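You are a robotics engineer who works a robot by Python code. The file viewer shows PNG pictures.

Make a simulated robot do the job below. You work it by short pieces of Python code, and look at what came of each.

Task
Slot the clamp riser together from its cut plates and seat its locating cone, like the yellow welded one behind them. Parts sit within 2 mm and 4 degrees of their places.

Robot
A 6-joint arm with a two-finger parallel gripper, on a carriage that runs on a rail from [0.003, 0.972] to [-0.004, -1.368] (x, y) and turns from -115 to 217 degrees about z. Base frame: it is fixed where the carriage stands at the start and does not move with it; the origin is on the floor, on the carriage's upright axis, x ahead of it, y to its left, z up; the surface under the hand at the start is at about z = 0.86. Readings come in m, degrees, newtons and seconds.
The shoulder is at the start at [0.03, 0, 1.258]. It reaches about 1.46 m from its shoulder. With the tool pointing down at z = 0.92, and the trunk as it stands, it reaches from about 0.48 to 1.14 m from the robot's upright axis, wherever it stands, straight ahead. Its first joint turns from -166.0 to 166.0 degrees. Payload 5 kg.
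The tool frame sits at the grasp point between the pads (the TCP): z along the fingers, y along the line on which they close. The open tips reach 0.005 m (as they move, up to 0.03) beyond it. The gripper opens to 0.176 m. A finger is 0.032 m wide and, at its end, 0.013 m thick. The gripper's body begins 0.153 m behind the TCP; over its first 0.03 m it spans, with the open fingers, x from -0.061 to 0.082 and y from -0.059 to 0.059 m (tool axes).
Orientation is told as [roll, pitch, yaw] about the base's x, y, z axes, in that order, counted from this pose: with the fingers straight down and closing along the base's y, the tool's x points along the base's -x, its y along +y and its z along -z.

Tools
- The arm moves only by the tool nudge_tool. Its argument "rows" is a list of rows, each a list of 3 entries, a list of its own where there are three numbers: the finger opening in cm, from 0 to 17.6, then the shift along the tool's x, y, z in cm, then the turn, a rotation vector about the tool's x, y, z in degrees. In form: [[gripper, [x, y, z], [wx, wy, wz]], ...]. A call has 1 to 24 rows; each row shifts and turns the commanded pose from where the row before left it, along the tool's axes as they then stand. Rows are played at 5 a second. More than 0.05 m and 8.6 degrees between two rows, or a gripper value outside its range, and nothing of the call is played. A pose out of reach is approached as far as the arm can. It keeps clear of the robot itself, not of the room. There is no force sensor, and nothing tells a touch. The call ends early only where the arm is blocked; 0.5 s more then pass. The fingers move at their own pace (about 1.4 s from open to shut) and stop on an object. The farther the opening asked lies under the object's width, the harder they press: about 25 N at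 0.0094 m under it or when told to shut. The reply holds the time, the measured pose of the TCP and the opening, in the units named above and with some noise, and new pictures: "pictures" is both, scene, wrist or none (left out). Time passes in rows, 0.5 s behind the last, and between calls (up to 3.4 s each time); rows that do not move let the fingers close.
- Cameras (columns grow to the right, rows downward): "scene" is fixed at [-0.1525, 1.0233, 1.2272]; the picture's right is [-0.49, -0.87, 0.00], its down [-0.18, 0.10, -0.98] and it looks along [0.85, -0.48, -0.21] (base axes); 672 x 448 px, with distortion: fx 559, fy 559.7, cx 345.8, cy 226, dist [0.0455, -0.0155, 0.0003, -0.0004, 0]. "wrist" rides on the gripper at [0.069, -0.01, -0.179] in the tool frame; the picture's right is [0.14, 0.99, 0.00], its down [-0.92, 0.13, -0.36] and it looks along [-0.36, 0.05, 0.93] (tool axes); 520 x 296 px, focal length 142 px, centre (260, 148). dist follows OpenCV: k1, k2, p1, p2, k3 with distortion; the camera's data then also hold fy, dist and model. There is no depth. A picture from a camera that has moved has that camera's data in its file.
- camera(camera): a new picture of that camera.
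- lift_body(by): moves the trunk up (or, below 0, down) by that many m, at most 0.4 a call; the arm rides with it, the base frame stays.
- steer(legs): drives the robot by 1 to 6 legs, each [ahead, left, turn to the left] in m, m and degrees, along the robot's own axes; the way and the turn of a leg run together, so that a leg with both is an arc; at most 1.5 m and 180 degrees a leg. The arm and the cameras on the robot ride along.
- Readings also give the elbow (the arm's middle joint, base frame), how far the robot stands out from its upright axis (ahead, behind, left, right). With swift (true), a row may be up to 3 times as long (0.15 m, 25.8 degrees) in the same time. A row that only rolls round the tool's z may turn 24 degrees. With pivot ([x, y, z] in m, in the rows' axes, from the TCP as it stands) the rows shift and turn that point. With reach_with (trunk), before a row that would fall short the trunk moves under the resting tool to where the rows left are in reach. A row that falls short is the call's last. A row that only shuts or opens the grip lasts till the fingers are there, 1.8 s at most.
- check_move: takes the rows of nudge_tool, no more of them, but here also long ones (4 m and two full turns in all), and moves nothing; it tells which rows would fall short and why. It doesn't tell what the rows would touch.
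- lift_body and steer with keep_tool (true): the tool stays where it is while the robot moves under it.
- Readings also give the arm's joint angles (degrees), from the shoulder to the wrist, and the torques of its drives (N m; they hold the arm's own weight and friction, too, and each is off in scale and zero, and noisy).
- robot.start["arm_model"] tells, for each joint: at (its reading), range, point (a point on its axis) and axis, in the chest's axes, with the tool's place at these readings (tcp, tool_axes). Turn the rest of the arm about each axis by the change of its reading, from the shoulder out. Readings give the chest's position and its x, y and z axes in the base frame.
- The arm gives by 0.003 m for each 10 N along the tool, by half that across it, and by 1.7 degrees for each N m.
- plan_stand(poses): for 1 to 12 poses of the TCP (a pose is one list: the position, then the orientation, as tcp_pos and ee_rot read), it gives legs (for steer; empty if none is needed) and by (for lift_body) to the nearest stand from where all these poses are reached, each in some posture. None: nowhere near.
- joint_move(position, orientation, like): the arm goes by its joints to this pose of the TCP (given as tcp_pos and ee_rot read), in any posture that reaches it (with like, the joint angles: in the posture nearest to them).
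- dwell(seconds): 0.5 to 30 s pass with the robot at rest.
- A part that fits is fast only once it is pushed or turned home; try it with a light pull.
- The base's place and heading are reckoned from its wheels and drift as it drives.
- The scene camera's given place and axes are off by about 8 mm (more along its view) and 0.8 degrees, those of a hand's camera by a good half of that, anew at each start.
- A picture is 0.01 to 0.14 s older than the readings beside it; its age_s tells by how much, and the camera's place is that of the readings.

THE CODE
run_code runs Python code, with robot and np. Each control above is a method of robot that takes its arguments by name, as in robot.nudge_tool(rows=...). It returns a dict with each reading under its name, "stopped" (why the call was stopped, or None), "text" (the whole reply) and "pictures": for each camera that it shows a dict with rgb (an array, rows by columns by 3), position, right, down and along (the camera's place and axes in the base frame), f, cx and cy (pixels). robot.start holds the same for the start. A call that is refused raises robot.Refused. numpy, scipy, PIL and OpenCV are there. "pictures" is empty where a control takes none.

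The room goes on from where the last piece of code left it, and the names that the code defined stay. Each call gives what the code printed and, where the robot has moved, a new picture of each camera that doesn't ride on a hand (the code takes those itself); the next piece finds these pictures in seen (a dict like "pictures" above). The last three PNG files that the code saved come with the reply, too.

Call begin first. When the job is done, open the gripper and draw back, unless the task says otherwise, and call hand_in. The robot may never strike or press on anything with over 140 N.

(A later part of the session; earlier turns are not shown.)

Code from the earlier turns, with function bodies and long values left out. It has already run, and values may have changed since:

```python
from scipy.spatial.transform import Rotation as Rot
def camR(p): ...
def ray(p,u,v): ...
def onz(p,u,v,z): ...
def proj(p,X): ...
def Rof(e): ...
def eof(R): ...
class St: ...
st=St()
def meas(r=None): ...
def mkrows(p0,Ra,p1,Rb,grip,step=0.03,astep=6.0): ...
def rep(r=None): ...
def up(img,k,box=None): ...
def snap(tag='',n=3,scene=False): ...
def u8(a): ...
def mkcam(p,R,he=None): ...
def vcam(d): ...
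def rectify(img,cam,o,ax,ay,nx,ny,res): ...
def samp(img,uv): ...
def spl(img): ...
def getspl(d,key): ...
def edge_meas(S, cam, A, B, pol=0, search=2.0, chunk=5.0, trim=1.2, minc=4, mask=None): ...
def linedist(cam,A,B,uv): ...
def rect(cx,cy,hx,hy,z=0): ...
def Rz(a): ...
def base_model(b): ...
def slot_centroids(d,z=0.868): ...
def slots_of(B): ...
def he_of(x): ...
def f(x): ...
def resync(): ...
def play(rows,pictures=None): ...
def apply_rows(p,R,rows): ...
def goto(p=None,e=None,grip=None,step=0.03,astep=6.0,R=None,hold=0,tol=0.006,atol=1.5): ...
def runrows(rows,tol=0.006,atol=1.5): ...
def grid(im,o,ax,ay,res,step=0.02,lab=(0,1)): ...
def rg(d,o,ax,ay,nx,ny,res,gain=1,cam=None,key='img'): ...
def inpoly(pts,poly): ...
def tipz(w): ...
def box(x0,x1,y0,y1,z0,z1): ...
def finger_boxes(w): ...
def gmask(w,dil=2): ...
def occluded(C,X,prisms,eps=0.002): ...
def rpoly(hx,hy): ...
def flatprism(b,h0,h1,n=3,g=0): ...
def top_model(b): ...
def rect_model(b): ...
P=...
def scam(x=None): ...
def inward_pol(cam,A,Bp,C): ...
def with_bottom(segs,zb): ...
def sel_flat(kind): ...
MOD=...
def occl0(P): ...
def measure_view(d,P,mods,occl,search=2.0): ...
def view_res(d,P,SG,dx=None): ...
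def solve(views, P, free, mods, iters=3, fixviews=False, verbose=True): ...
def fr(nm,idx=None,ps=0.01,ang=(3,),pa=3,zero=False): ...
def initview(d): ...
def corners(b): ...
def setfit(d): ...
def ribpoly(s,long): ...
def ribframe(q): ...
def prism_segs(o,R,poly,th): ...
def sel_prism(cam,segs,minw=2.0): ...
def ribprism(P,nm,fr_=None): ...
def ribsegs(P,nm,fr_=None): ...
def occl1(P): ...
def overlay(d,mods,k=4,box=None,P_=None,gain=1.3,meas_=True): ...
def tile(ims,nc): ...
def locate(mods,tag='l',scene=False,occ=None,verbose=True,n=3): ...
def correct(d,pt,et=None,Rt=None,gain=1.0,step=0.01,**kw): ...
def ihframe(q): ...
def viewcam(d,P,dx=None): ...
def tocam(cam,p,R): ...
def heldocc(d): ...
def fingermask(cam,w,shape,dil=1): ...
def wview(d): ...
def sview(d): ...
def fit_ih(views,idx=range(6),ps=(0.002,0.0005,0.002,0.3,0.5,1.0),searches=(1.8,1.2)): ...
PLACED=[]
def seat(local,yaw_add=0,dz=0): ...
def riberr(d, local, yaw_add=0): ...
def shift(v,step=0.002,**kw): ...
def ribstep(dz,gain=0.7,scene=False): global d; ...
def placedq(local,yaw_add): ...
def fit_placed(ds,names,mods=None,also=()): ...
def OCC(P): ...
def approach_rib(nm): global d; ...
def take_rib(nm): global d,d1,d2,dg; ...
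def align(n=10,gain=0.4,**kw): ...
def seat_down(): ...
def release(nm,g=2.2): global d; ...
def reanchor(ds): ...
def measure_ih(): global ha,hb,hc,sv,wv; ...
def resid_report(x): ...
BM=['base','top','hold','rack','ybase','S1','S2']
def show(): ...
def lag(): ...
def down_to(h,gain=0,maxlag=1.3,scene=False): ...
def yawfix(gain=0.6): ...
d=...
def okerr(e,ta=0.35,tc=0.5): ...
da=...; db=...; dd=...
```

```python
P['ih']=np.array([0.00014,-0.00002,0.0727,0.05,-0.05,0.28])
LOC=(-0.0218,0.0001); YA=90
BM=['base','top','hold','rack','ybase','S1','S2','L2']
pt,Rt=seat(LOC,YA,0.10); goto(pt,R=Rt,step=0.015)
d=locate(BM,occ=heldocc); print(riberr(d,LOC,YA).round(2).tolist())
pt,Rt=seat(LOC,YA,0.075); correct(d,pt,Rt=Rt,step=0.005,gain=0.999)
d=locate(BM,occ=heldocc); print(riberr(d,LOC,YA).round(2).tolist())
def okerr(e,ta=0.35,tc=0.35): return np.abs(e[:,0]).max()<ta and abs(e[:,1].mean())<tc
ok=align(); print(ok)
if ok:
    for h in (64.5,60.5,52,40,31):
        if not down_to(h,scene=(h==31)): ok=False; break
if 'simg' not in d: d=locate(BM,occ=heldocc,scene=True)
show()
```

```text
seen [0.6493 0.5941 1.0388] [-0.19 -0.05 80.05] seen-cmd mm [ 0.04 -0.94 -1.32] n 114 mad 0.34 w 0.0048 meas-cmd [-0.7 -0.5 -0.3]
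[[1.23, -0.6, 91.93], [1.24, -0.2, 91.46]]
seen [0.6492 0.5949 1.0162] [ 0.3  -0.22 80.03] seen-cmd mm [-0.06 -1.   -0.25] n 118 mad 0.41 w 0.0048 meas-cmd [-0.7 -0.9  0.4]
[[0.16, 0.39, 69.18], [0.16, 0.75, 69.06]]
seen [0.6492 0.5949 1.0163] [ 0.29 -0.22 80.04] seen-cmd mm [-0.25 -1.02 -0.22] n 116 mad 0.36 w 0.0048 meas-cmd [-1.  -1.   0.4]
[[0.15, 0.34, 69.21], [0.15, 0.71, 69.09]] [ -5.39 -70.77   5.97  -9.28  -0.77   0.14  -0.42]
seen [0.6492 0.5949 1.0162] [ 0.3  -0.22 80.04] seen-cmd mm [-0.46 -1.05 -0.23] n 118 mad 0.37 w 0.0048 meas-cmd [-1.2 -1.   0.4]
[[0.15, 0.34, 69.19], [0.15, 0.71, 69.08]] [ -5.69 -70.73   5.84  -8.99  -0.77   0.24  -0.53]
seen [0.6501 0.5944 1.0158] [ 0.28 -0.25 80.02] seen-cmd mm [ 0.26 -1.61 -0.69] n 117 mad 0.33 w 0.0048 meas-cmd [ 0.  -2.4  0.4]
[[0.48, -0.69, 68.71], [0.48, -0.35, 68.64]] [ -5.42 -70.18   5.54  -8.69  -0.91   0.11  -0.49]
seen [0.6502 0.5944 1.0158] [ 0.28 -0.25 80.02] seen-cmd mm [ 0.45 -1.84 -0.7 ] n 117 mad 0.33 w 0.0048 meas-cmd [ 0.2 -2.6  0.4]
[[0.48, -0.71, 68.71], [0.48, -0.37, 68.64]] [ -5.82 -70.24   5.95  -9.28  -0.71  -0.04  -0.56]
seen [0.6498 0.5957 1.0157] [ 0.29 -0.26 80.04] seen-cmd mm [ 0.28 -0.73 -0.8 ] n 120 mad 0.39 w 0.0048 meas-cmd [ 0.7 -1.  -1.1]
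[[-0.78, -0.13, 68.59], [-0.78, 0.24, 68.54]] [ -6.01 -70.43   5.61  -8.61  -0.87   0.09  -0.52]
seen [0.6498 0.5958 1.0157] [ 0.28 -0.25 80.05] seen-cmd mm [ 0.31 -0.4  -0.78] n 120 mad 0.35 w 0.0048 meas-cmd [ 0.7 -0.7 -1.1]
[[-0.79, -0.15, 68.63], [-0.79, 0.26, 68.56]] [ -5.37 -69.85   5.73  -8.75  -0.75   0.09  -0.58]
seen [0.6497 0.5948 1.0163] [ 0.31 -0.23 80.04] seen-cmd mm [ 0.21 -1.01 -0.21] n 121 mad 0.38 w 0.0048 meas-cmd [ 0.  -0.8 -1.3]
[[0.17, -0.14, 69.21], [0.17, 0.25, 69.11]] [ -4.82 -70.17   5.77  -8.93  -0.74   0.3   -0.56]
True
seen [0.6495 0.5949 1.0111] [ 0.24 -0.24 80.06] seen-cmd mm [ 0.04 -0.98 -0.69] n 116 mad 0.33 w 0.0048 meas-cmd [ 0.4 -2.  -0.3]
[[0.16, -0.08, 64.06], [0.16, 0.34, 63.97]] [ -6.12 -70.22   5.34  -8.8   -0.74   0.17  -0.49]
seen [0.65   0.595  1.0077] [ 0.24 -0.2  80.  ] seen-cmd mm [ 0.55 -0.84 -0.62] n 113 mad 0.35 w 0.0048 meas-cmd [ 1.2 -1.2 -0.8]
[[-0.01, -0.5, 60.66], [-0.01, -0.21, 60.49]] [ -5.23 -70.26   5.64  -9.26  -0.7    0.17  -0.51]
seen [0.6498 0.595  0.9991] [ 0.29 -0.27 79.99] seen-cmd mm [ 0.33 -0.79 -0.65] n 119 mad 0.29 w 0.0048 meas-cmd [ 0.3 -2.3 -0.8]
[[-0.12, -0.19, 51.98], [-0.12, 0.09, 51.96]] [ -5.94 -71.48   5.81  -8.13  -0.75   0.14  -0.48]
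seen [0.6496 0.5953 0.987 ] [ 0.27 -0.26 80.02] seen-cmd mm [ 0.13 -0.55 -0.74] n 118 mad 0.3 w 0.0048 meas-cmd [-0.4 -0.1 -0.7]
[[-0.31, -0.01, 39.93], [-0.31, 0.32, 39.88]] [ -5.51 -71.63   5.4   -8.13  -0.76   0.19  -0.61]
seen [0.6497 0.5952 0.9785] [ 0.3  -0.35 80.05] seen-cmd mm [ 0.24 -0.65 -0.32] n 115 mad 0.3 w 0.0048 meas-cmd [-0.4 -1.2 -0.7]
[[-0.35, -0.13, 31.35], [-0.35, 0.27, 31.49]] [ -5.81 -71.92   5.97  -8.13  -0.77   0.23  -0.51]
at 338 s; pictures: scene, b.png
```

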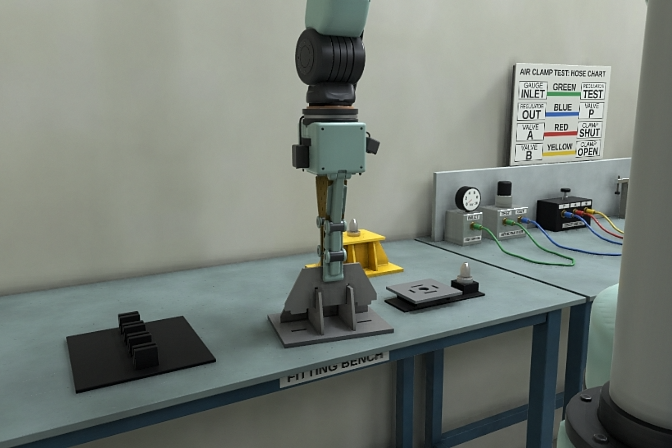

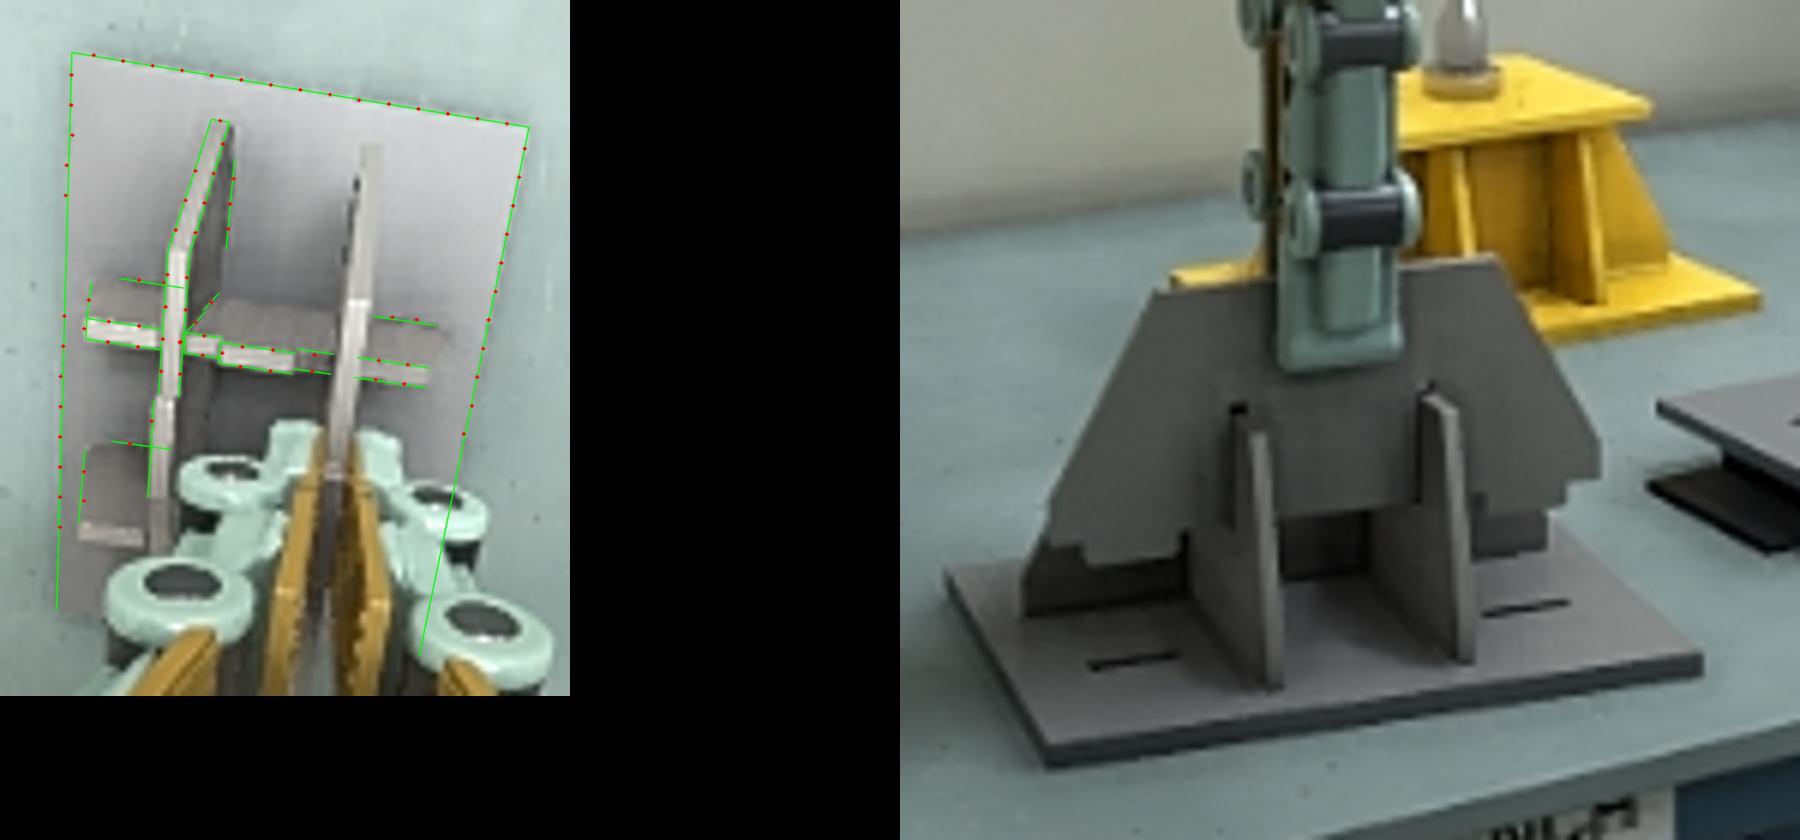

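```python
ok=True
for h in (29.5,25.5,18,9,2):
    if not down_to(h): ok=False; break
if ok:
    LOC=(-0.022,0.0)
    def okerr(e,ta=0.35,tc=0.5): return np.abs(e[:,0]).max()<ta and np.abs(e[:,1]).max()<tc
    ok=align(); print(ok)
    if ok: print(down_to(-2.2,scene=True))
if 'simg' not in d: d=locate(BM,occ=heldocc,scene=True)
show()
```

```text
seen [0.6499 0.5953 0.9763] [ 0.3  -0.29 80.05] seen-cmd mm [ 0.41 -0.57 -0.65] n 119 mad 0.36 w 0.0048 meas-cmd [ 0.4 -0.  -0.9]
[[-0.37, -0.29, 29.16], [-0.37, 0.12, 29.17]] [ -6.07 -72.08   6.13  -7.61  -0.83   0.25  -0.53]
seen [0.6499 0.5953 0.9728] [ 0.28 -0.28 80.04] seen-cmd mm [ 0.45 -0.57 -0.47] n 118 mad 0.36 w 0.0048 meas-cmd [ 0.2 -0.7 -0.5]
[[-0.38, -0.33, 25.68], [-0.38, 0.06, 25.69]] [ -5.11 -72.35   5.05  -7.81  -0.77   0.21  -0.62]
seen [0.6497 0.5953 0.9652] [ 0.28 -0.3  80.04] seen-cmd mm [ 0.2  -0.53 -0.37] n 116 mad 0.29 w 0.0048 meas-cmd [-0.4 -1.2 -0.9]
[[-0.4, -0.07, 18.07], [-0.4, 0.3, 18.12]] [ -5.54 -73.45   5.71  -7.46  -0.7    0.06  -0.57]
seen [0.6499 0.5954 0.9558] [ 0.26 -0.24 79.98] seen-cmd mm [ 0.47 -0.44 -0.69] n 128 mad 0.32 w 0.0048 meas-cmd [ 0.2 -0.3 -0.3]
[[-0.45, -0.3, 8.72], [-0.45, -0.05, 8.64]] [ -5.86 -72.99   5.42  -7.25  -0.75   0.27  -0.48]
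seen [0.6501 0.5953 0.9489] [ 0.28 -0.31 80.03] seen-cmd mm [ 0.58 -0.54 -0.87] n 139 mad 0.42 w 0.0048 meas-cmd [-1.4 -0.8 -0.9]
[[-0.47, -0.44, 1.79], [-0.47, -0.09, 1.85]] [ -5.84 -74.42   5.47  -7.3   -0.71  -0.15  -0.57]
seen [0.6501 0.5953 0.949 ] [ 0.28 -0.31 80.03] seen-cmd mm [ 0.81 -0.34 -0.85] n 142 mad 0.43 w 0.0048 meas-cmd [-1.1 -0.6 -0.9]
[[-0.57, -0.64, 1.81], [-0.57, -0.29, 1.87]] [ -5.21 -73.66   5.43  -7.51  -0.76  -0.04  -0.55]
seen [0.6501 0.5953 0.9489] [ 0.28 -0.31 80.03] seen-cmd mm [ 1.04 -0.16 -0.85] n 140 mad 0.42 w 0.0048 meas-cmd [-0.9 -0.5 -0.9]
[[-0.57, -0.65, 1.8], [-0.57, -0.29, 1.87]] [ -5.52 -74.14   5.33  -7.16  -0.75  -0.05  -0.54]
seen [0.6491 0.5949 0.9495] [ 0.2 -0.3 80. ] seen-cmd mm [ 0.27 -0.37 -0.35] n 139 mad 0.33 w 0.0048 meas-cmd [-0.8  0.4 -0.5]
[[0.02, 0.16, 2.32], [0.02, 0.46, 2.36]] [ -5.84 -72.66   5.54  -7.09  -0.67   0.31  -0.42]
True
seen [0.6495 0.5948 0.9449] [ 0.26 -0.31 79.98] seen-cmd mm [ 0.67 -0.42 -0.31] n 137 mad 0.34 w 0.0048 meas-cmd [ 0.3 -0.3  0.5]
[[-0.01, -0.13, -2.19], [-0.01, 0.13, -2.13]] [ -5.16 -73.74   6.01  -6.    -0.7    0.11  -0.6 ]
True
at 350 s; pictures: scene, b.png
```

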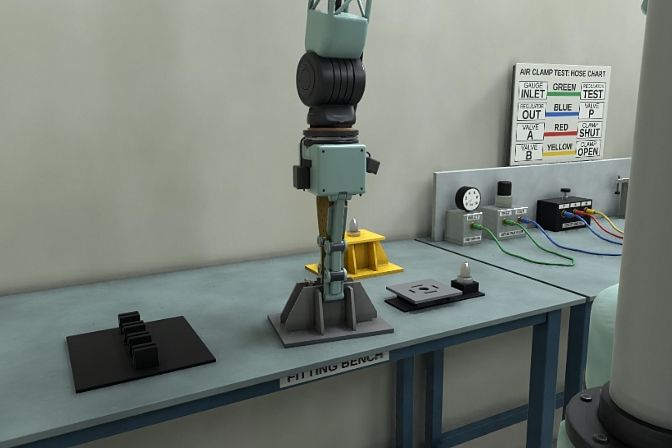

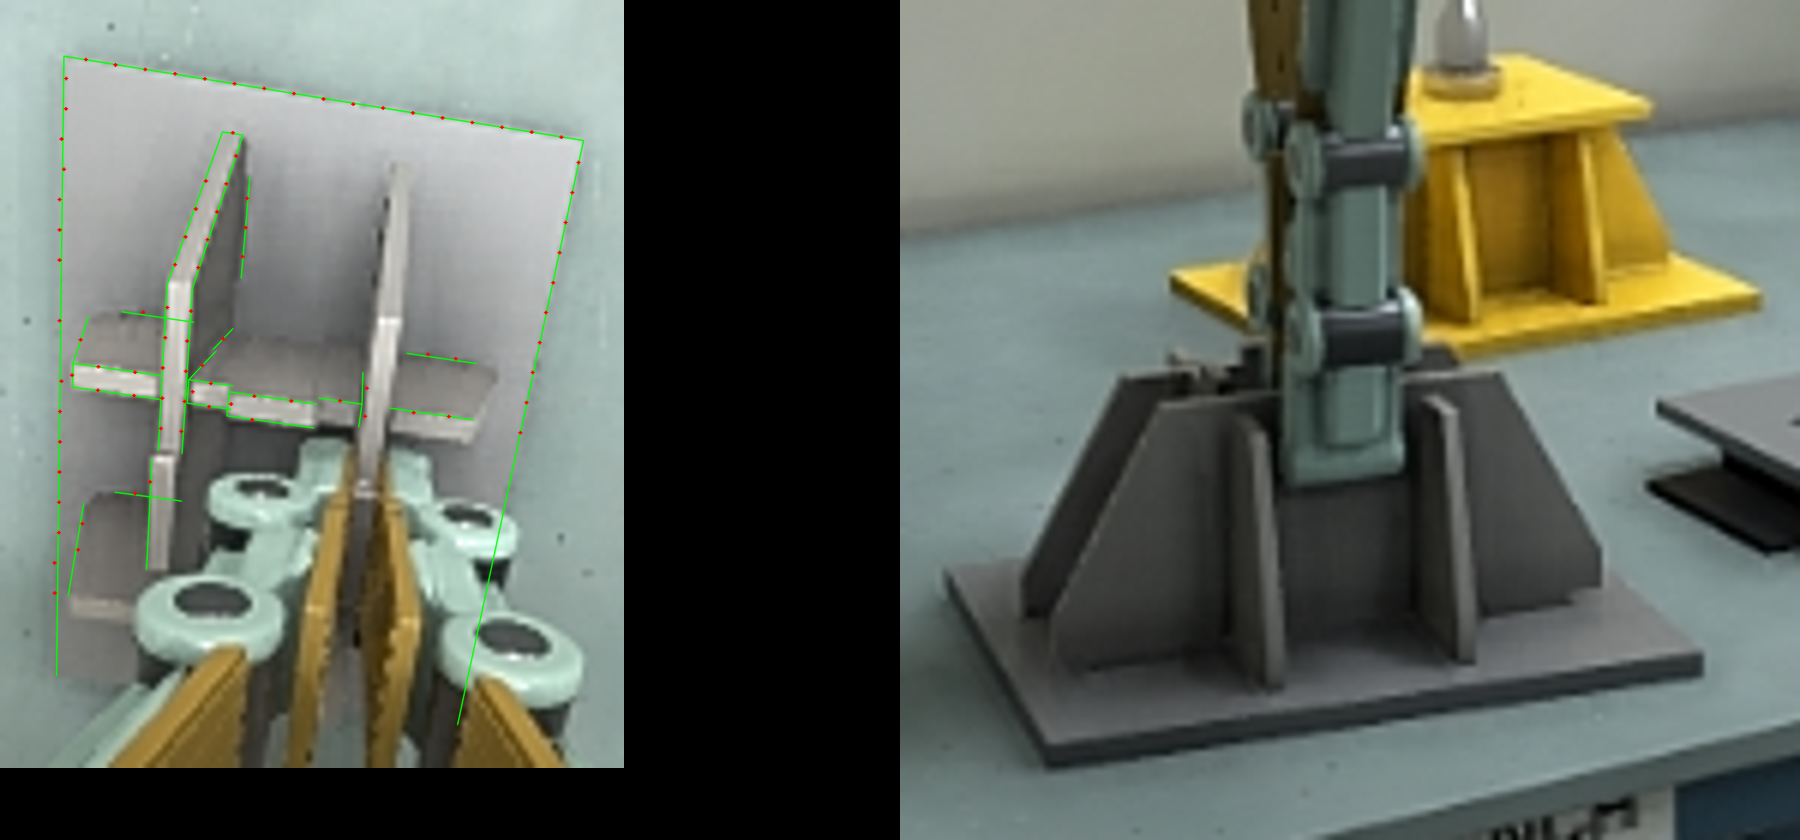

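```python
FM=['base','top','hold','rack','ybase']
if seat_down():
    release('L1',g=1.6)
    goto([0.675,0.60,1.0],[0,0,79.8],step=0.02); goto(grip=14); da=locate(BM)
    goto([0.68,0.655,0.985]); dd=locate(BM)
    goto([0.69,0.62,0.99],[0,0,35]); db=locate(BM)
    goto([0.735,0.585,0.985],[0,0,-10]); dc=locate(BM)
    goto([0.69,0.59,0.985]); de=locate(BM)
    goto([0.72,0.56,1.03],[0,0,-50]); df=locate(BM,scene=True)
    AV=[da,dd,db,dc,de,df]
    vs=fit_placed(AV,['S1','S2','L2','L1'],mods=FM)
    tile([overlay(v,['base']+PLACED,4) for v in vs[1:]],3).save('c.png')
```

```text
seen [0.6492 0.5953 0.9412] [ 0.22 -0.26 80.  ] seen-cmd mm [ 0.37  0.05 -0.8 ] n 137 mad 0.28 w 0.0048 meas-cmd [-0.4  0.6 -0.8]
[[-0.36, 0.18, -5.93], [-0.36, 0.47, -5.97]] [ -5.63 -74.34   5.4   -6.7   -0.67   0.41  -0.65]
seen [0.6492 0.5953 0.9412] [ 0.23 -0.28 79.99] seen-cmd mm [ 0.38  0.04 -0.2 ] n 139 mad 0.35 w 0.0048 meas-cmd [-0.3  0.6 -0.2]
[[-0.38, 0.18, -5.91], [-0.38, 0.46, -5.91]] [ -5.53 -74.01   5.36  -6.71  -0.72   0.25  -0.54]
seen [0.6493 0.5953 0.9405] [ 0.27 -0.26 79.98] seen-cmd mm [0.5  0.07 0.13] n 140 mad 0.37 w 0.0048 meas-cmd [-0.3  0.4  0.1]
[[-0.41, 0.14, -6.56], [-0.4, 0.4, -6.59]] [ -7.62 -72.6    5.48  -6.97  -1.07   0.43   0.04]
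seen [0.6491 0.5949 0.9404] [ 0.2  -0.32 80.02] seen-cmd mm [ 0.27 -0.4  -0.74] n 137 mad 0.35 w 0.0159 meas-cmd [-0.5  0.2 -0.7]
seen [0.6756 0.6008 0.9991] [ 0.09  0.01 80.13] seen-cmd mm [ 0.6   0.83 -0.86] n 186 mad 0.37 w 0.1399 meas-cmd [-0.4  0.5  0. ]
seen [0.6801 0.6551 0.9854] [ 0.08  0.04 80.15] seen-cmd mm [0.08 0.13 0.38] n 209 mad 0.34 w 0.1399 meas-cmd [ 0.3 -0.9  0.9]
seen [0.6898 0.6207 0.9892] [ 0.3   0.07 35.38] seen-cmd mm [-0.2   0.67 -0.8 ] n 237 mad 0.27 w 0.1399 meas-cmd [-0.7  0.3 -0.7]
seen [0.7347 0.5856 0.984 ] [ 0.17  0.08 -9.55] seen-cmd mm [-0.29  0.63 -0.97] n 300 mad 0.32 w 0.1399 meas-cmd [-1.   0.6 -1.1]
seen [0.6899 0.5903 0.9844] [ 0.17  0.07 -9.53] seen-cmd mm [-0.11  0.35 -0.56] n 226 mad 0.28 w 0.1399 meas-cmd [-0.3 -0.2  0.8]
seen [0.72   0.5605 1.0288] [  0.1    0.06 -49.78] seen-cmd mm [ 0.04  0.49 -1.17] n 194 mad 0.19 w 0.1399 meas-cmd [-0.5 -0.8 -1. ]
S1 foot [  0.01 -27.98   0.54] top [  0.01 -27.8   70.54] yaw -89.99 lean -0.15
S2 foot [ 0.31 27.94  0.68] top [ 0.31 28.15 70.68] yaw -89.95 lean -0.18
L2 foot [22.62 -0.21 -0.22] top [22.22 -0.21 69.78] yaw 0.18 lean -0.32
L1 foot [-22.33  -0.19   0.18] top [-22.09  -0.19  70.18] yaw 0.1 lean 0.2
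at 369 s; pictures: scene, b.png, c.png
```

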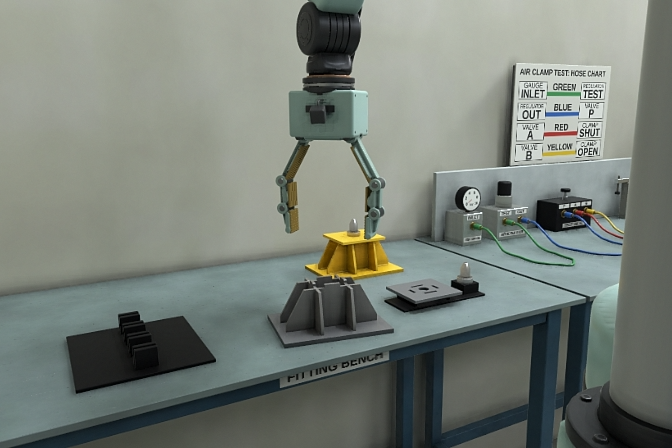

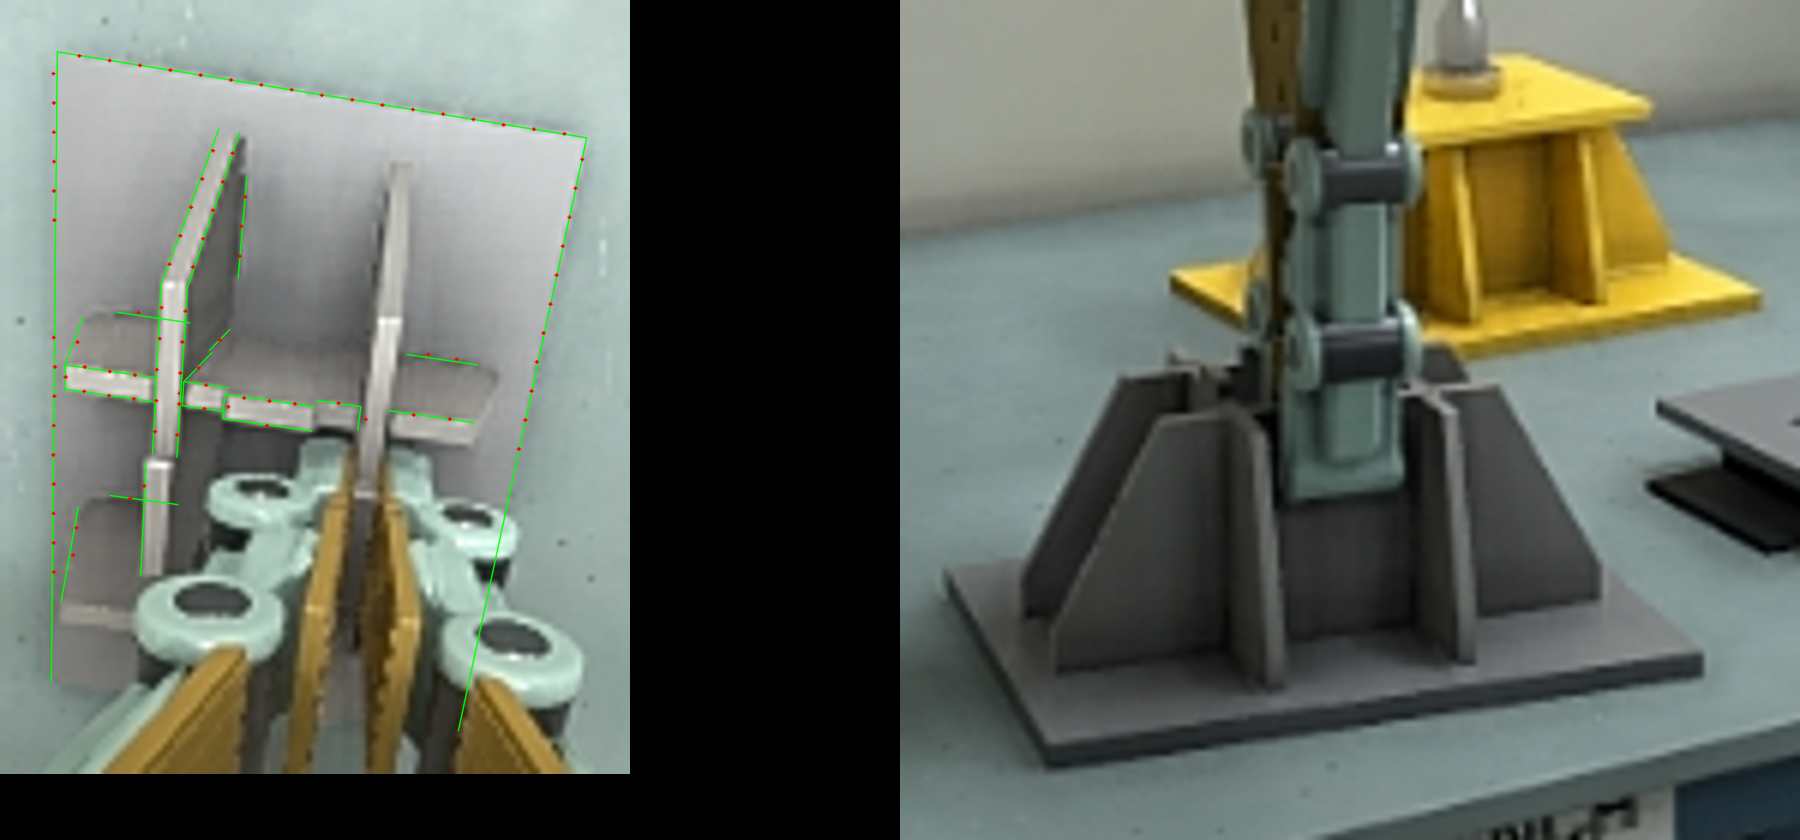

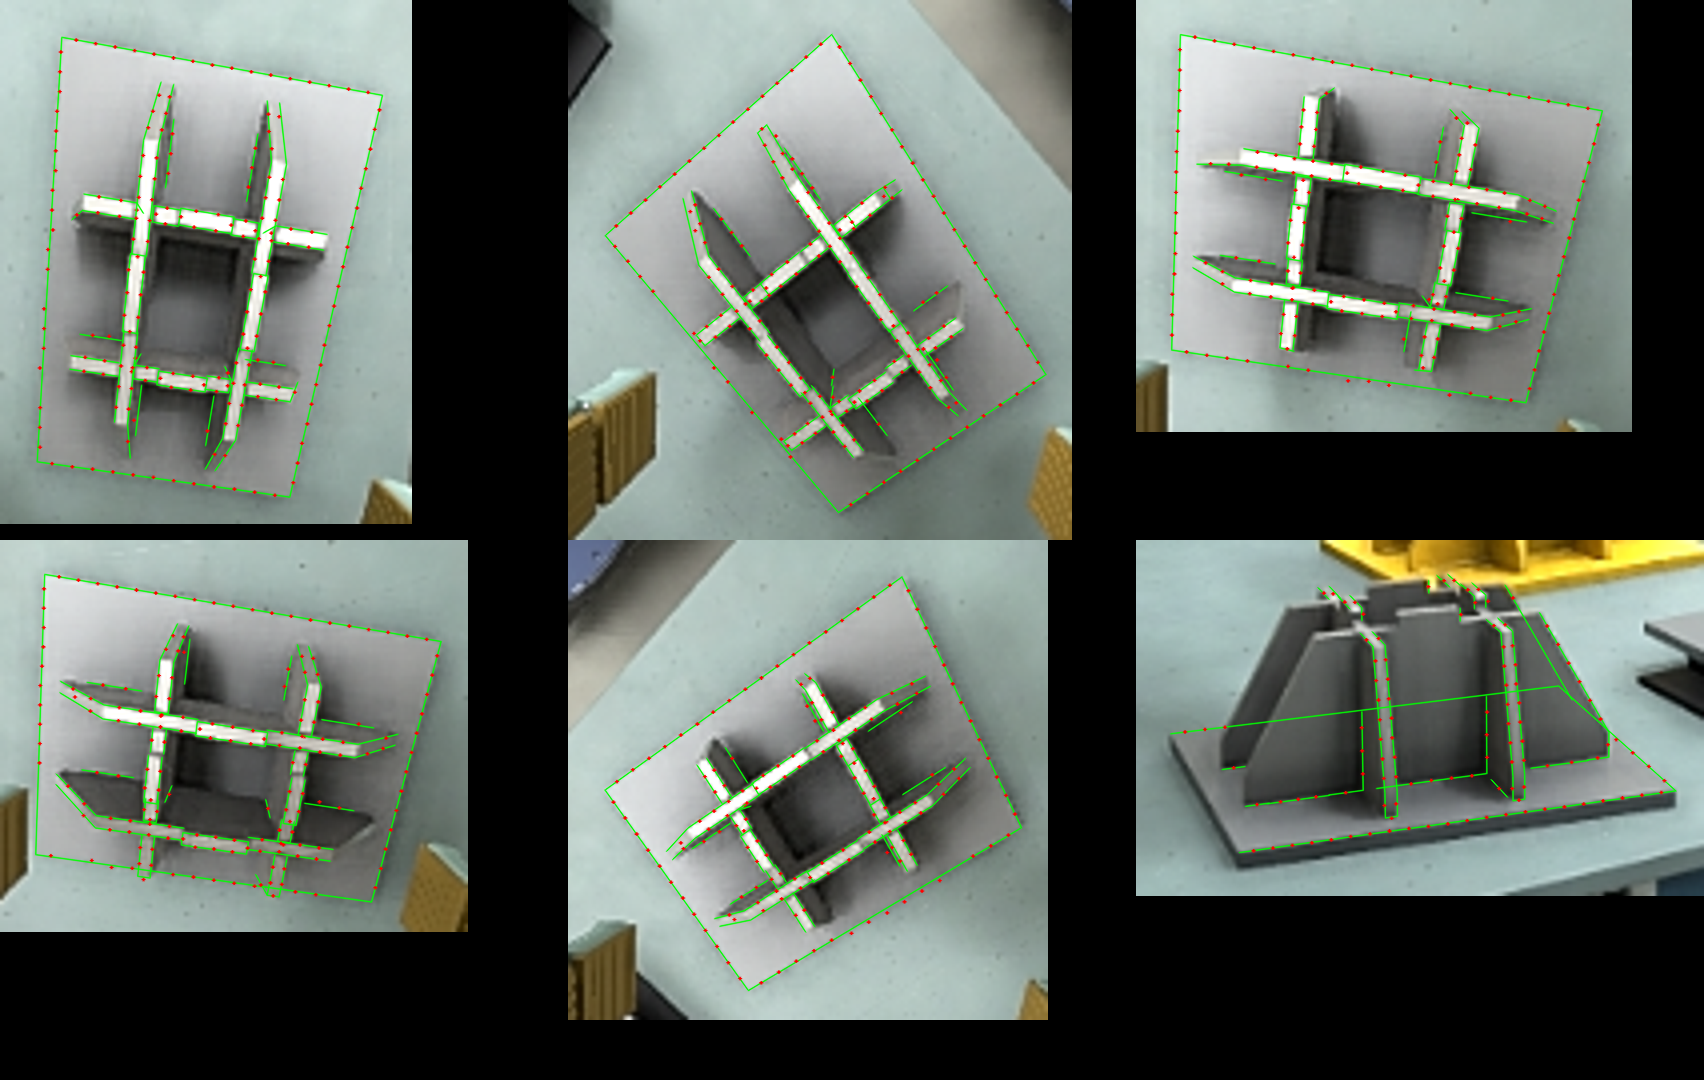

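```python
reanchor(AV)
TP=P['top'][:3].copy()
goto([0.70,0.48,1.03],[0,0,10],grip=12.0); goto([TP[0],TP[1],1.0],[0,0,89.83])
TM=['top','hold','base','ybase']
d=locate(TM)
correct(d,[TP[0],TP[1],0.935],[0,0,89.83],step=0.012)
d=locate(TM,scene=True); dt1=d
tile([overlay(d,['top','hold'],5),np.array(up(u8(d['simg']),6,(360,220,510,330)))],2).save('b.png'); print(d['q'])
```

```text
reanchor [ 0.33  0.64 -0.75] [0.1  0.08 0.36]
seen [0.6891 0.37   1.001 ] [ 0.03  0.08 89.62] seen-cmd mm [-0.15 -0.11  0.96] n 90 mad 0.23 w 0.1196 meas-cmd [0.  0.3 1.6]
seen [0.6889 0.3699 0.9355] [ 0.07  0.08 89.56] seen-cmd mm [-0.41 -0.35  1.42] n 116 mad 0.29 w 0.1196 meas-cmd [-0.1 -1.1  0.2]
[  15.6   43.7    0.   116.6   -0.3   19.7 -104.9]
at 377 s; pictures: scene, b.png
```

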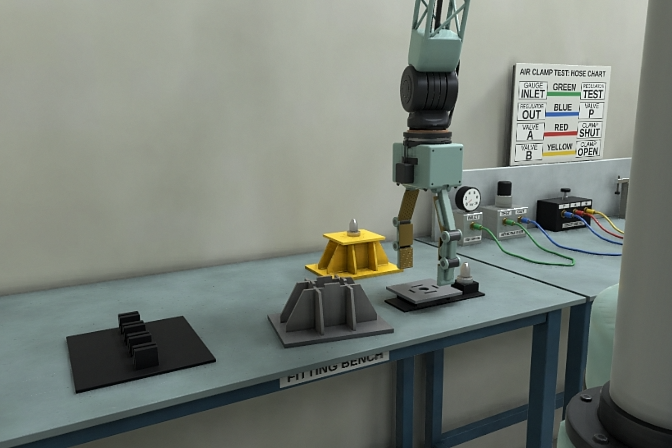

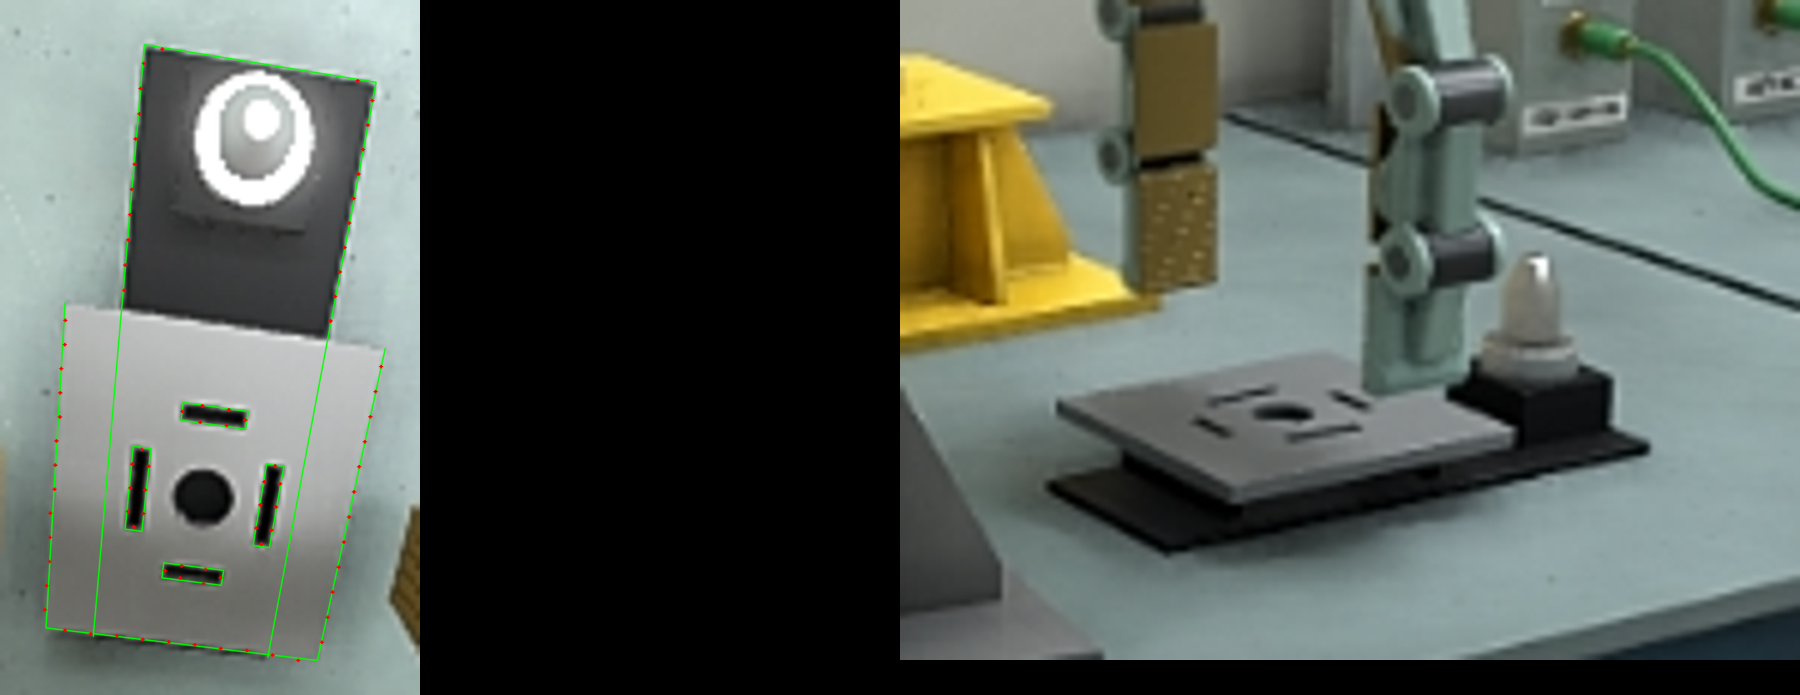

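```python
correct(d,[TP[0],TP[1],0.8995],[0,0,89.83],step=0.008)
d=locate(TM); dt2=d
goto(grip=10.6)
d=locate(TM,scene=True); dt3=d
tile([overlay(d,['top','hold'],5),np.array(up(u8(d['simg']),6,(360,220,510,330)))],2).save('b.png'); print(d['q'])
```

```text
seen [0.6885 0.3698 0.8993] [ 0.2   0.04 90.08] seen-cmd mm [-1.08 -0.66  1.25] n 129 mad 0.27 w 0.1196 meas-cmd [-1.1 -0.6  1.3]
seen [0.6885 0.3698 0.8994] [ 0.22  0.04 90.1 ] seen-cmd mm [-1.13 -0.67  1.34] n 118 mad 0.26 w 0.1057 meas-cmd [-1.2 -0.6  1.3]
[  15.6   46.8    0.   116.5   -0.3   16.9 -105.4]
at 380 s; pictures: scene, b.png
```

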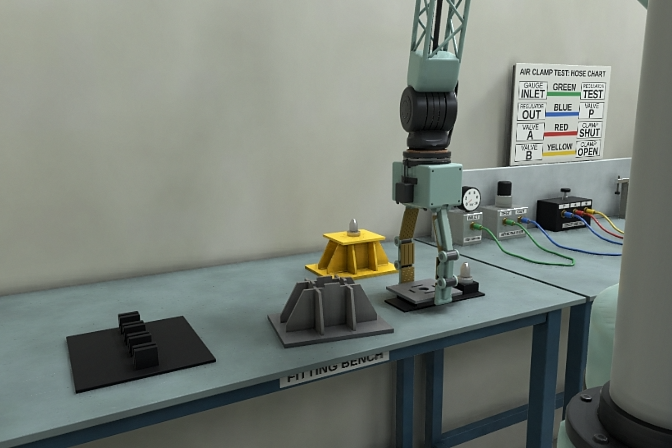

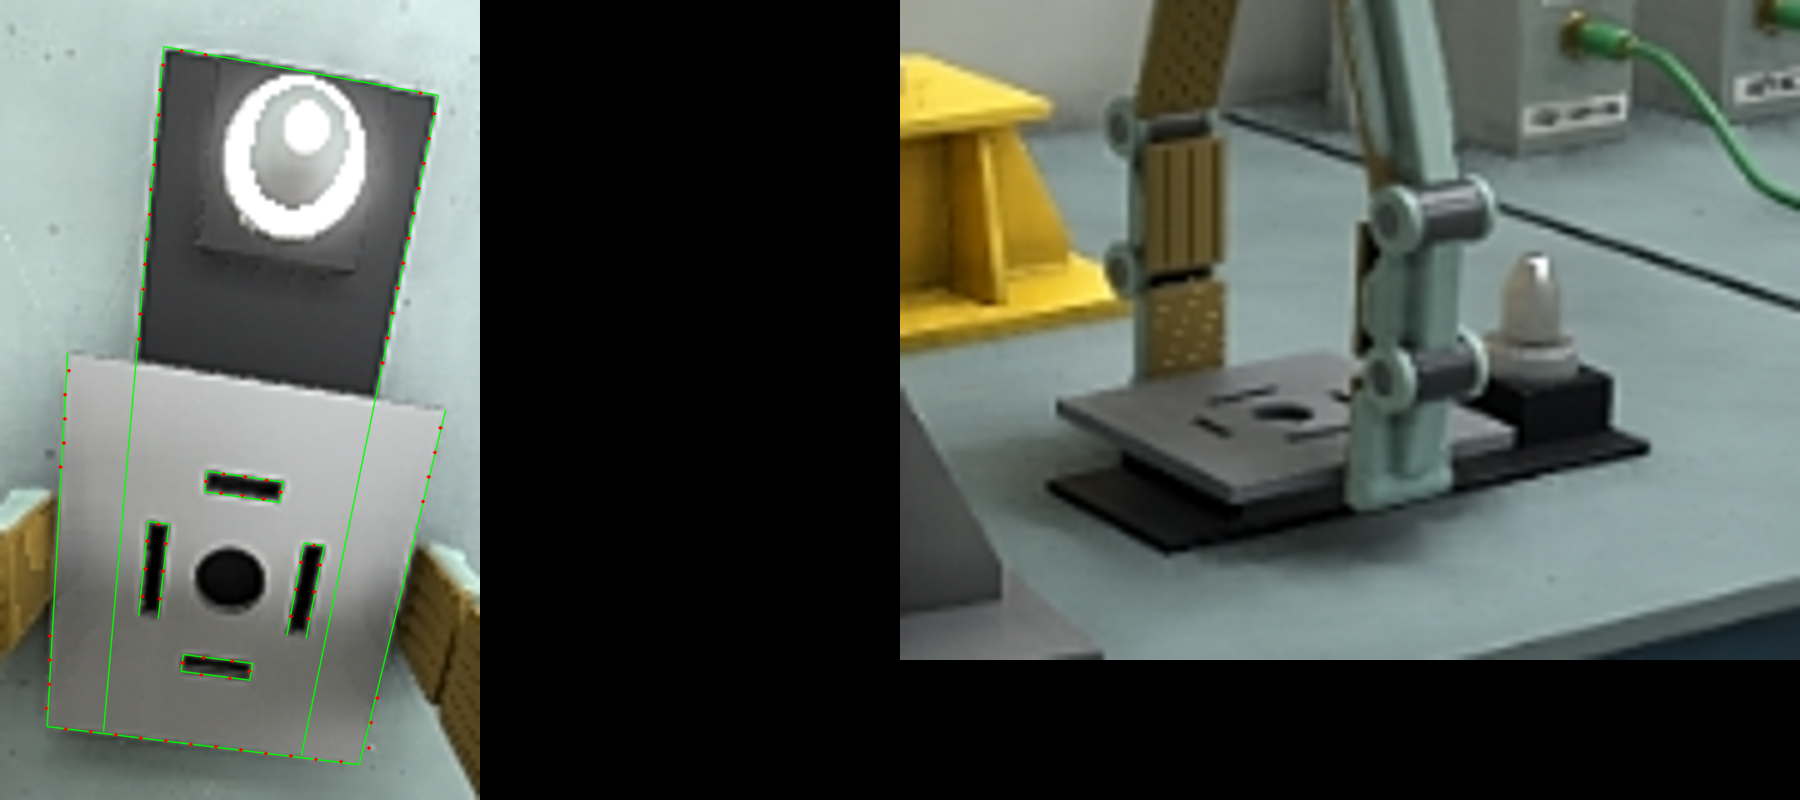

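```python
shift([0.5,0.2,0])
goto(grip=10.0); goto(grip=0)
HM=['hold','base','ybase']
dg=locate(HM+['top']); print(dg['tq'])
RTP=Rof([0,0,90]).T
def itframe(q): return np.array(q[:3]),Rot.from_euler('zxy',q[3:6],degrees=True).as_matrix()@RTP
P['tth']=np.array([0.006])
def top_local(P):
    b=P['top'].copy(); b[:4]=0; return with_bottom(top_model(b),-P['tth'][0])
def it_segs(P):
    o,R=itframe(P['it']); return top_local(P)@R.T+o
def sel_plate(cam,segs):
    out=[];n=len(segs)-4; nz=segs[0,0]-segs[n,0]; nz/=np.linalg.norm(nz)
    for k in range(0,n,4):
        c=segs[k:k+4,0].mean(0)
        for i in range(k,k+4):
            A,Bp=segs[i]; m=(A+Bp)/2; ip=inward_pol(cam,A,Bp,c)
            if k>0: out.append((i,'gray',-ip,ip)); continue
            facing=(cam['position']-m)@(m-c)>0
            wpx=abs(linedist(cam,A[None],Bp[None],proj(cam,segs[n+i].mean(0)))[0])
            if not facing or wpx<0.5: out.append((i,'rgb',0,0))
            elif wpx>2.5: out+=[(i,'gray',ip,0),(n+i,'rgb',0,0)]
    return out
MOD['it']=(it_segs,sel_plate)
P['it']=np.r_[dg['fR'].T@(P['top'][:3]-dg['fp']),0,0,0]; print('expected',P['it']*1000)
def fit_it(views,idx=range(6),ps=(0.002,0.002,0.002,1,1.0,1.0),searches=(1.8,1.2),extra=(),verbose=True):
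    free=[('it',i,1e-5 if i<3 else 0.01,ps[i],P['it'][i]) for i in idx]+list(extra)
    for sr in searches:
        for v in views: measure_view(v,P,['it'],{},sr)
        sd=solve(views,P,free,['it'],iters=2,verbose=False)
    k=np.array([1000]*3+[1]*3)
    if verbose: print('it',(P['it']*k).round(2),'sd',(np.array([sd.get(('it',i),0) for i in range(6)])*k).round(2),[len(v['M'].get('it',[])) for v in views])
def wview(d):
    cam=mkcam(np.zeros(3),np.eye(3)); return dict(img=d['img'],fixedcam=cam,mask=fingermask(cam,d['w'],d['img'].shape,0),dx=np.zeros(6),wrist=True,scene=True)
def view_res(d,P,SG,dx=None):
    cam=viewcam(d,P,dx); out=[]; b=P['bias'][1 if (d.get('scene') and not d.get('wrist')) else 0]
    for nm,rows in d['M'].items():
        if nm not in SG: continue
        s=SG[nm][rows[:,0].astype(int)]
        out.append((linedist(cam,s[:,0],s[:,1],rows[:,1:3])-rows[:,4]*b)/(0.2+1.5/rows[:,3]))
    return np.concatenate(out) if out else np.zeros(0)
fit_it([wview(dg)])
def OCC(P):
    o=occl0(P); del o['ribs'],o['top']; o['allribs']=[ribprism(P,nm) for nm in PLACED]; o['base']=[flatprism(P['base'],-0.007,0,n=3)]
    o['clips']=occl1(P)['clips']
    return o
def topocc(d):
    o,R=itframe(P['it']); return {'held':[dict(o=d['fp']+d['fR']@o,R=d['fR']@R,poly=rpoly(0.053,0.059),h0=-0.007,h1=0,n=3)]}
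assert 0.094<dg['w']<0.102
shift([0,0,12],step=0.003); d1=locate(HM,occ=topocc,scene=True); w1=wview(d1); fit_it([w1])
tile([overlay(w1,['it'],5),np.array(up(u8(d1['simg']),6,(360,220,510,330)))],2).save('b.png')
```

```text
seen [0.689  0.3697 0.8995] [ 0.32  0.04 90.01] seen-cmd mm [-1.1  -0.95  1.41] n 118 mad 0.58 w 0.0996 meas-cmd [-1.5 -0.9  1.4]
[ -4.9  -77.93   5.64  -6.78  -0.38  -0.45  -0.83]
expected [-0.4033 -0.2687 13.9924  0.      0.      0.    ]
it [-0.41  0.14 13.99  0.12  0.53 -0.29] sd [0.09 0.08 0.28 0.12 0.4  0.26] [74]
seen [0.6896 0.3693 0.9109] [ 0.11  0.02 90.1 ] seen-cmd mm [-0.52 -1.34  0.78] n 61 mad 0.14 w 0.0996 meas-cmd [ 0.7 -1.9  0.9]
it [-0.39  0.19 13.95  0.13  0.37 -0.31] sd [0.09 0.08 0.32 0.12 0.43 0.31] [73]
at 384 s; pictures: scene, b.png
```

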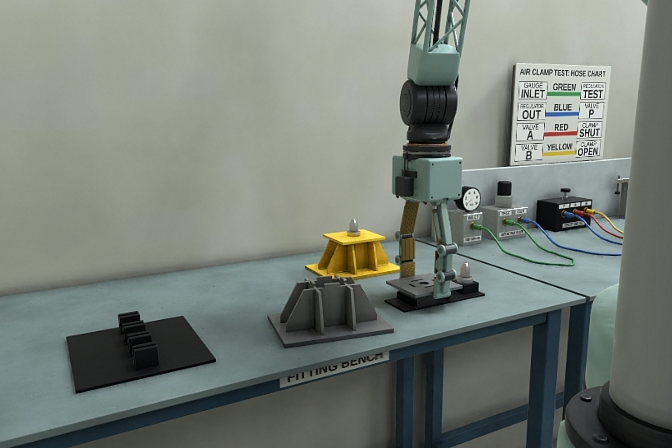

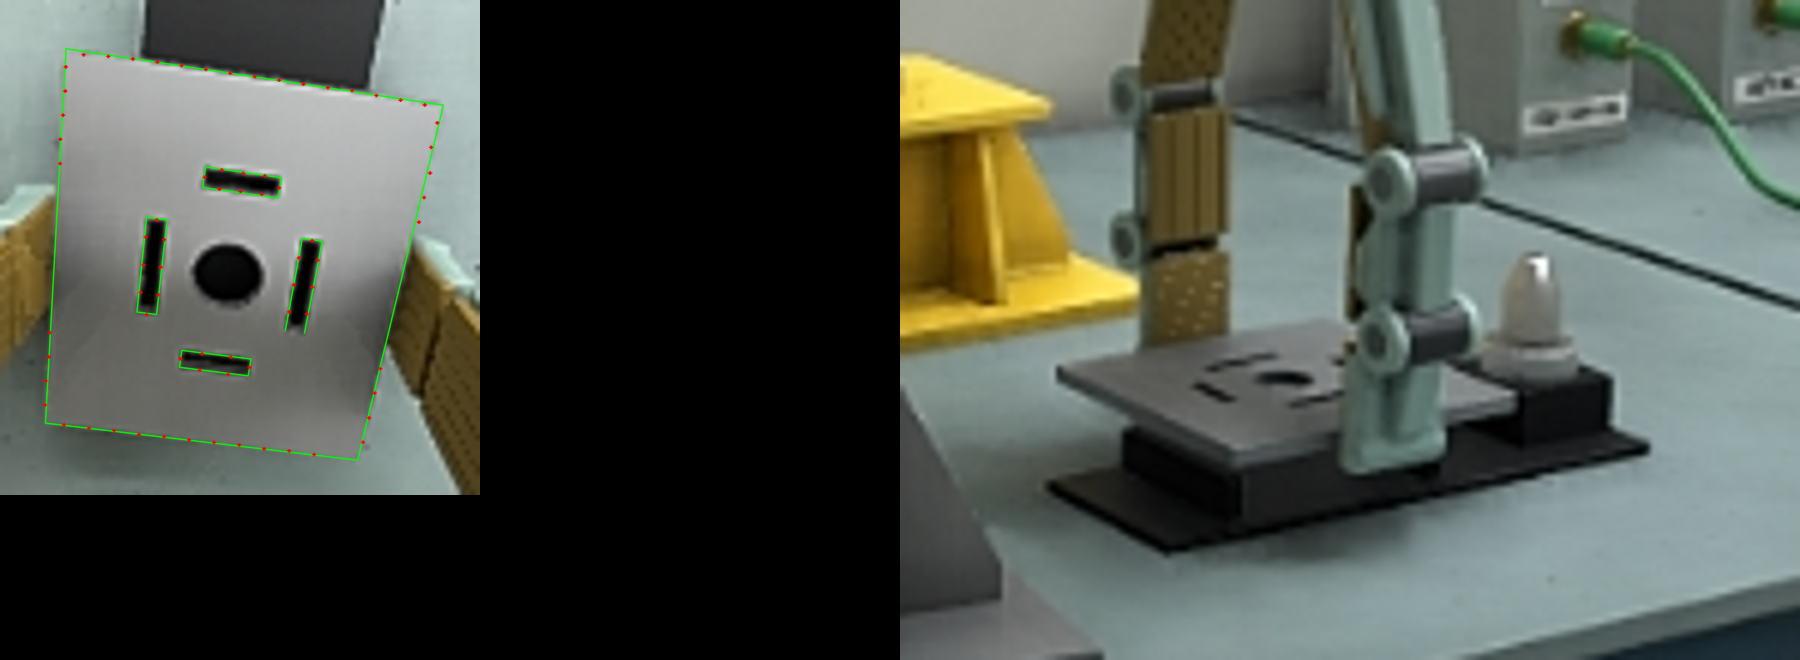

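```python
shift([0,0,40],step=0.01); goto([st.p[0],st.p[1],1.01],step=0.015)
TLOC=np.array([0.00007,0.00015]); ZS=0.0703
def tseat(dz):
    b=P['base']; o=b[:3]+Rz(b[3])@np.r_[TLOC,0]+[0,0,ZS+P['tth'][0]+dz]; io,iR=itframe(P['it']); Rt=Rz(b[3]+0.05)@iR.T
    return o-Rt@io,Rt
def toperr(d):
    b=P['base']; io,iR=itframe(P['it']); o=b[:3]+Rz(b[3])@np.r_[TLOC,0]+[0,0,ZS]
    Rp=d['fR']@iR; X=d['fp']+d['fR']@io+Rp@[0,0,-P['tth'][0]]
    return np.r_[Rz(b[3]).T@(X-o)*1000,np.degrees(Rot.from_matrix(Rz(b[3]).T@Rp).as_rotvec())]
pt,Rt=tseat(0.052); goto(pt,R=Rt,step=0.015,astep=2)
BM=['base','hold','rack','ybase']+PLACED
da=locate(BM,occ=topocc,scene=True); print(toperr(da).round(2))
pt,Rt=tseat(0.022); correct(da,pt,Rt=Rt,step=0.006)
d=locate(BM,occ=topocc,scene=True); print(toperr(d).round(2))
it0=P['it'].copy()
wv=[wview(x) for x in(da,d)]; sv=[sview(x) for x in(da,d)]
fit_it(wv); P['it']=it0.copy(); fit_it(sv,extra=fr('tth',ang=(),ps=0.002)); print(P['tth']); P['it']=it0.copy(); fit_it(wv+sv+[w1],extra=fr('tth',ang=(),ps=0.002)); print(P['tth'],toperr(d).round(2))
tile([overlay(d,['base']+PLACED,5),overlay(wv[1],['it'],5),overlay(sv[1],['it'],7),overlay(sv[0],['it'],7)],2).save('b.png')
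```

```text
seen [0.6719 0.59   1.0103] [ 0.66  0.17 80.02] seen-cmd mm [ 0.78 -1.04  0.64] n 95 mad 0.44 w 0.0996 meas-cmd [ 0.1 -0.8  0.4]
[ 0.85 -0.84 52.64  0.14  0.29  0.08]
seen [0.6707 0.5909 0.9796] [ 0.21  0.3  79.53] seen-cmd mm [ 0.34 -1.21  0.58] n 97 mad 0.3 w 0.0996 meas-cmd [-0.2 -1.7  0.8]
[-0.34 -0.24 21.94  0.   -0.16 -0.41]
it [-0.18  0.12 13.27 -0.04  0.64  0.11] sd [0.07 0.06 0.25 0.09 0.3  0.24] [73, 70]
it [ 0.31  0.23 14.17  0.1   0.46 -0.02] sd [0.7  1.56 0.44 0.77 0.13 0.26] [20, 20]
[0.0053]
it [-0.36  0.18 13.99 -0.    0.53 -0.1 ] sd [0.04 0.04 0.09 0.07 0.12 0.09] [73, 70, 19, 19, 73]
[0.0055] [-0.33 -0.29 22.42 -0.21 -0.32 -0.28]
at 392 s; pictures: scene, b.png
```

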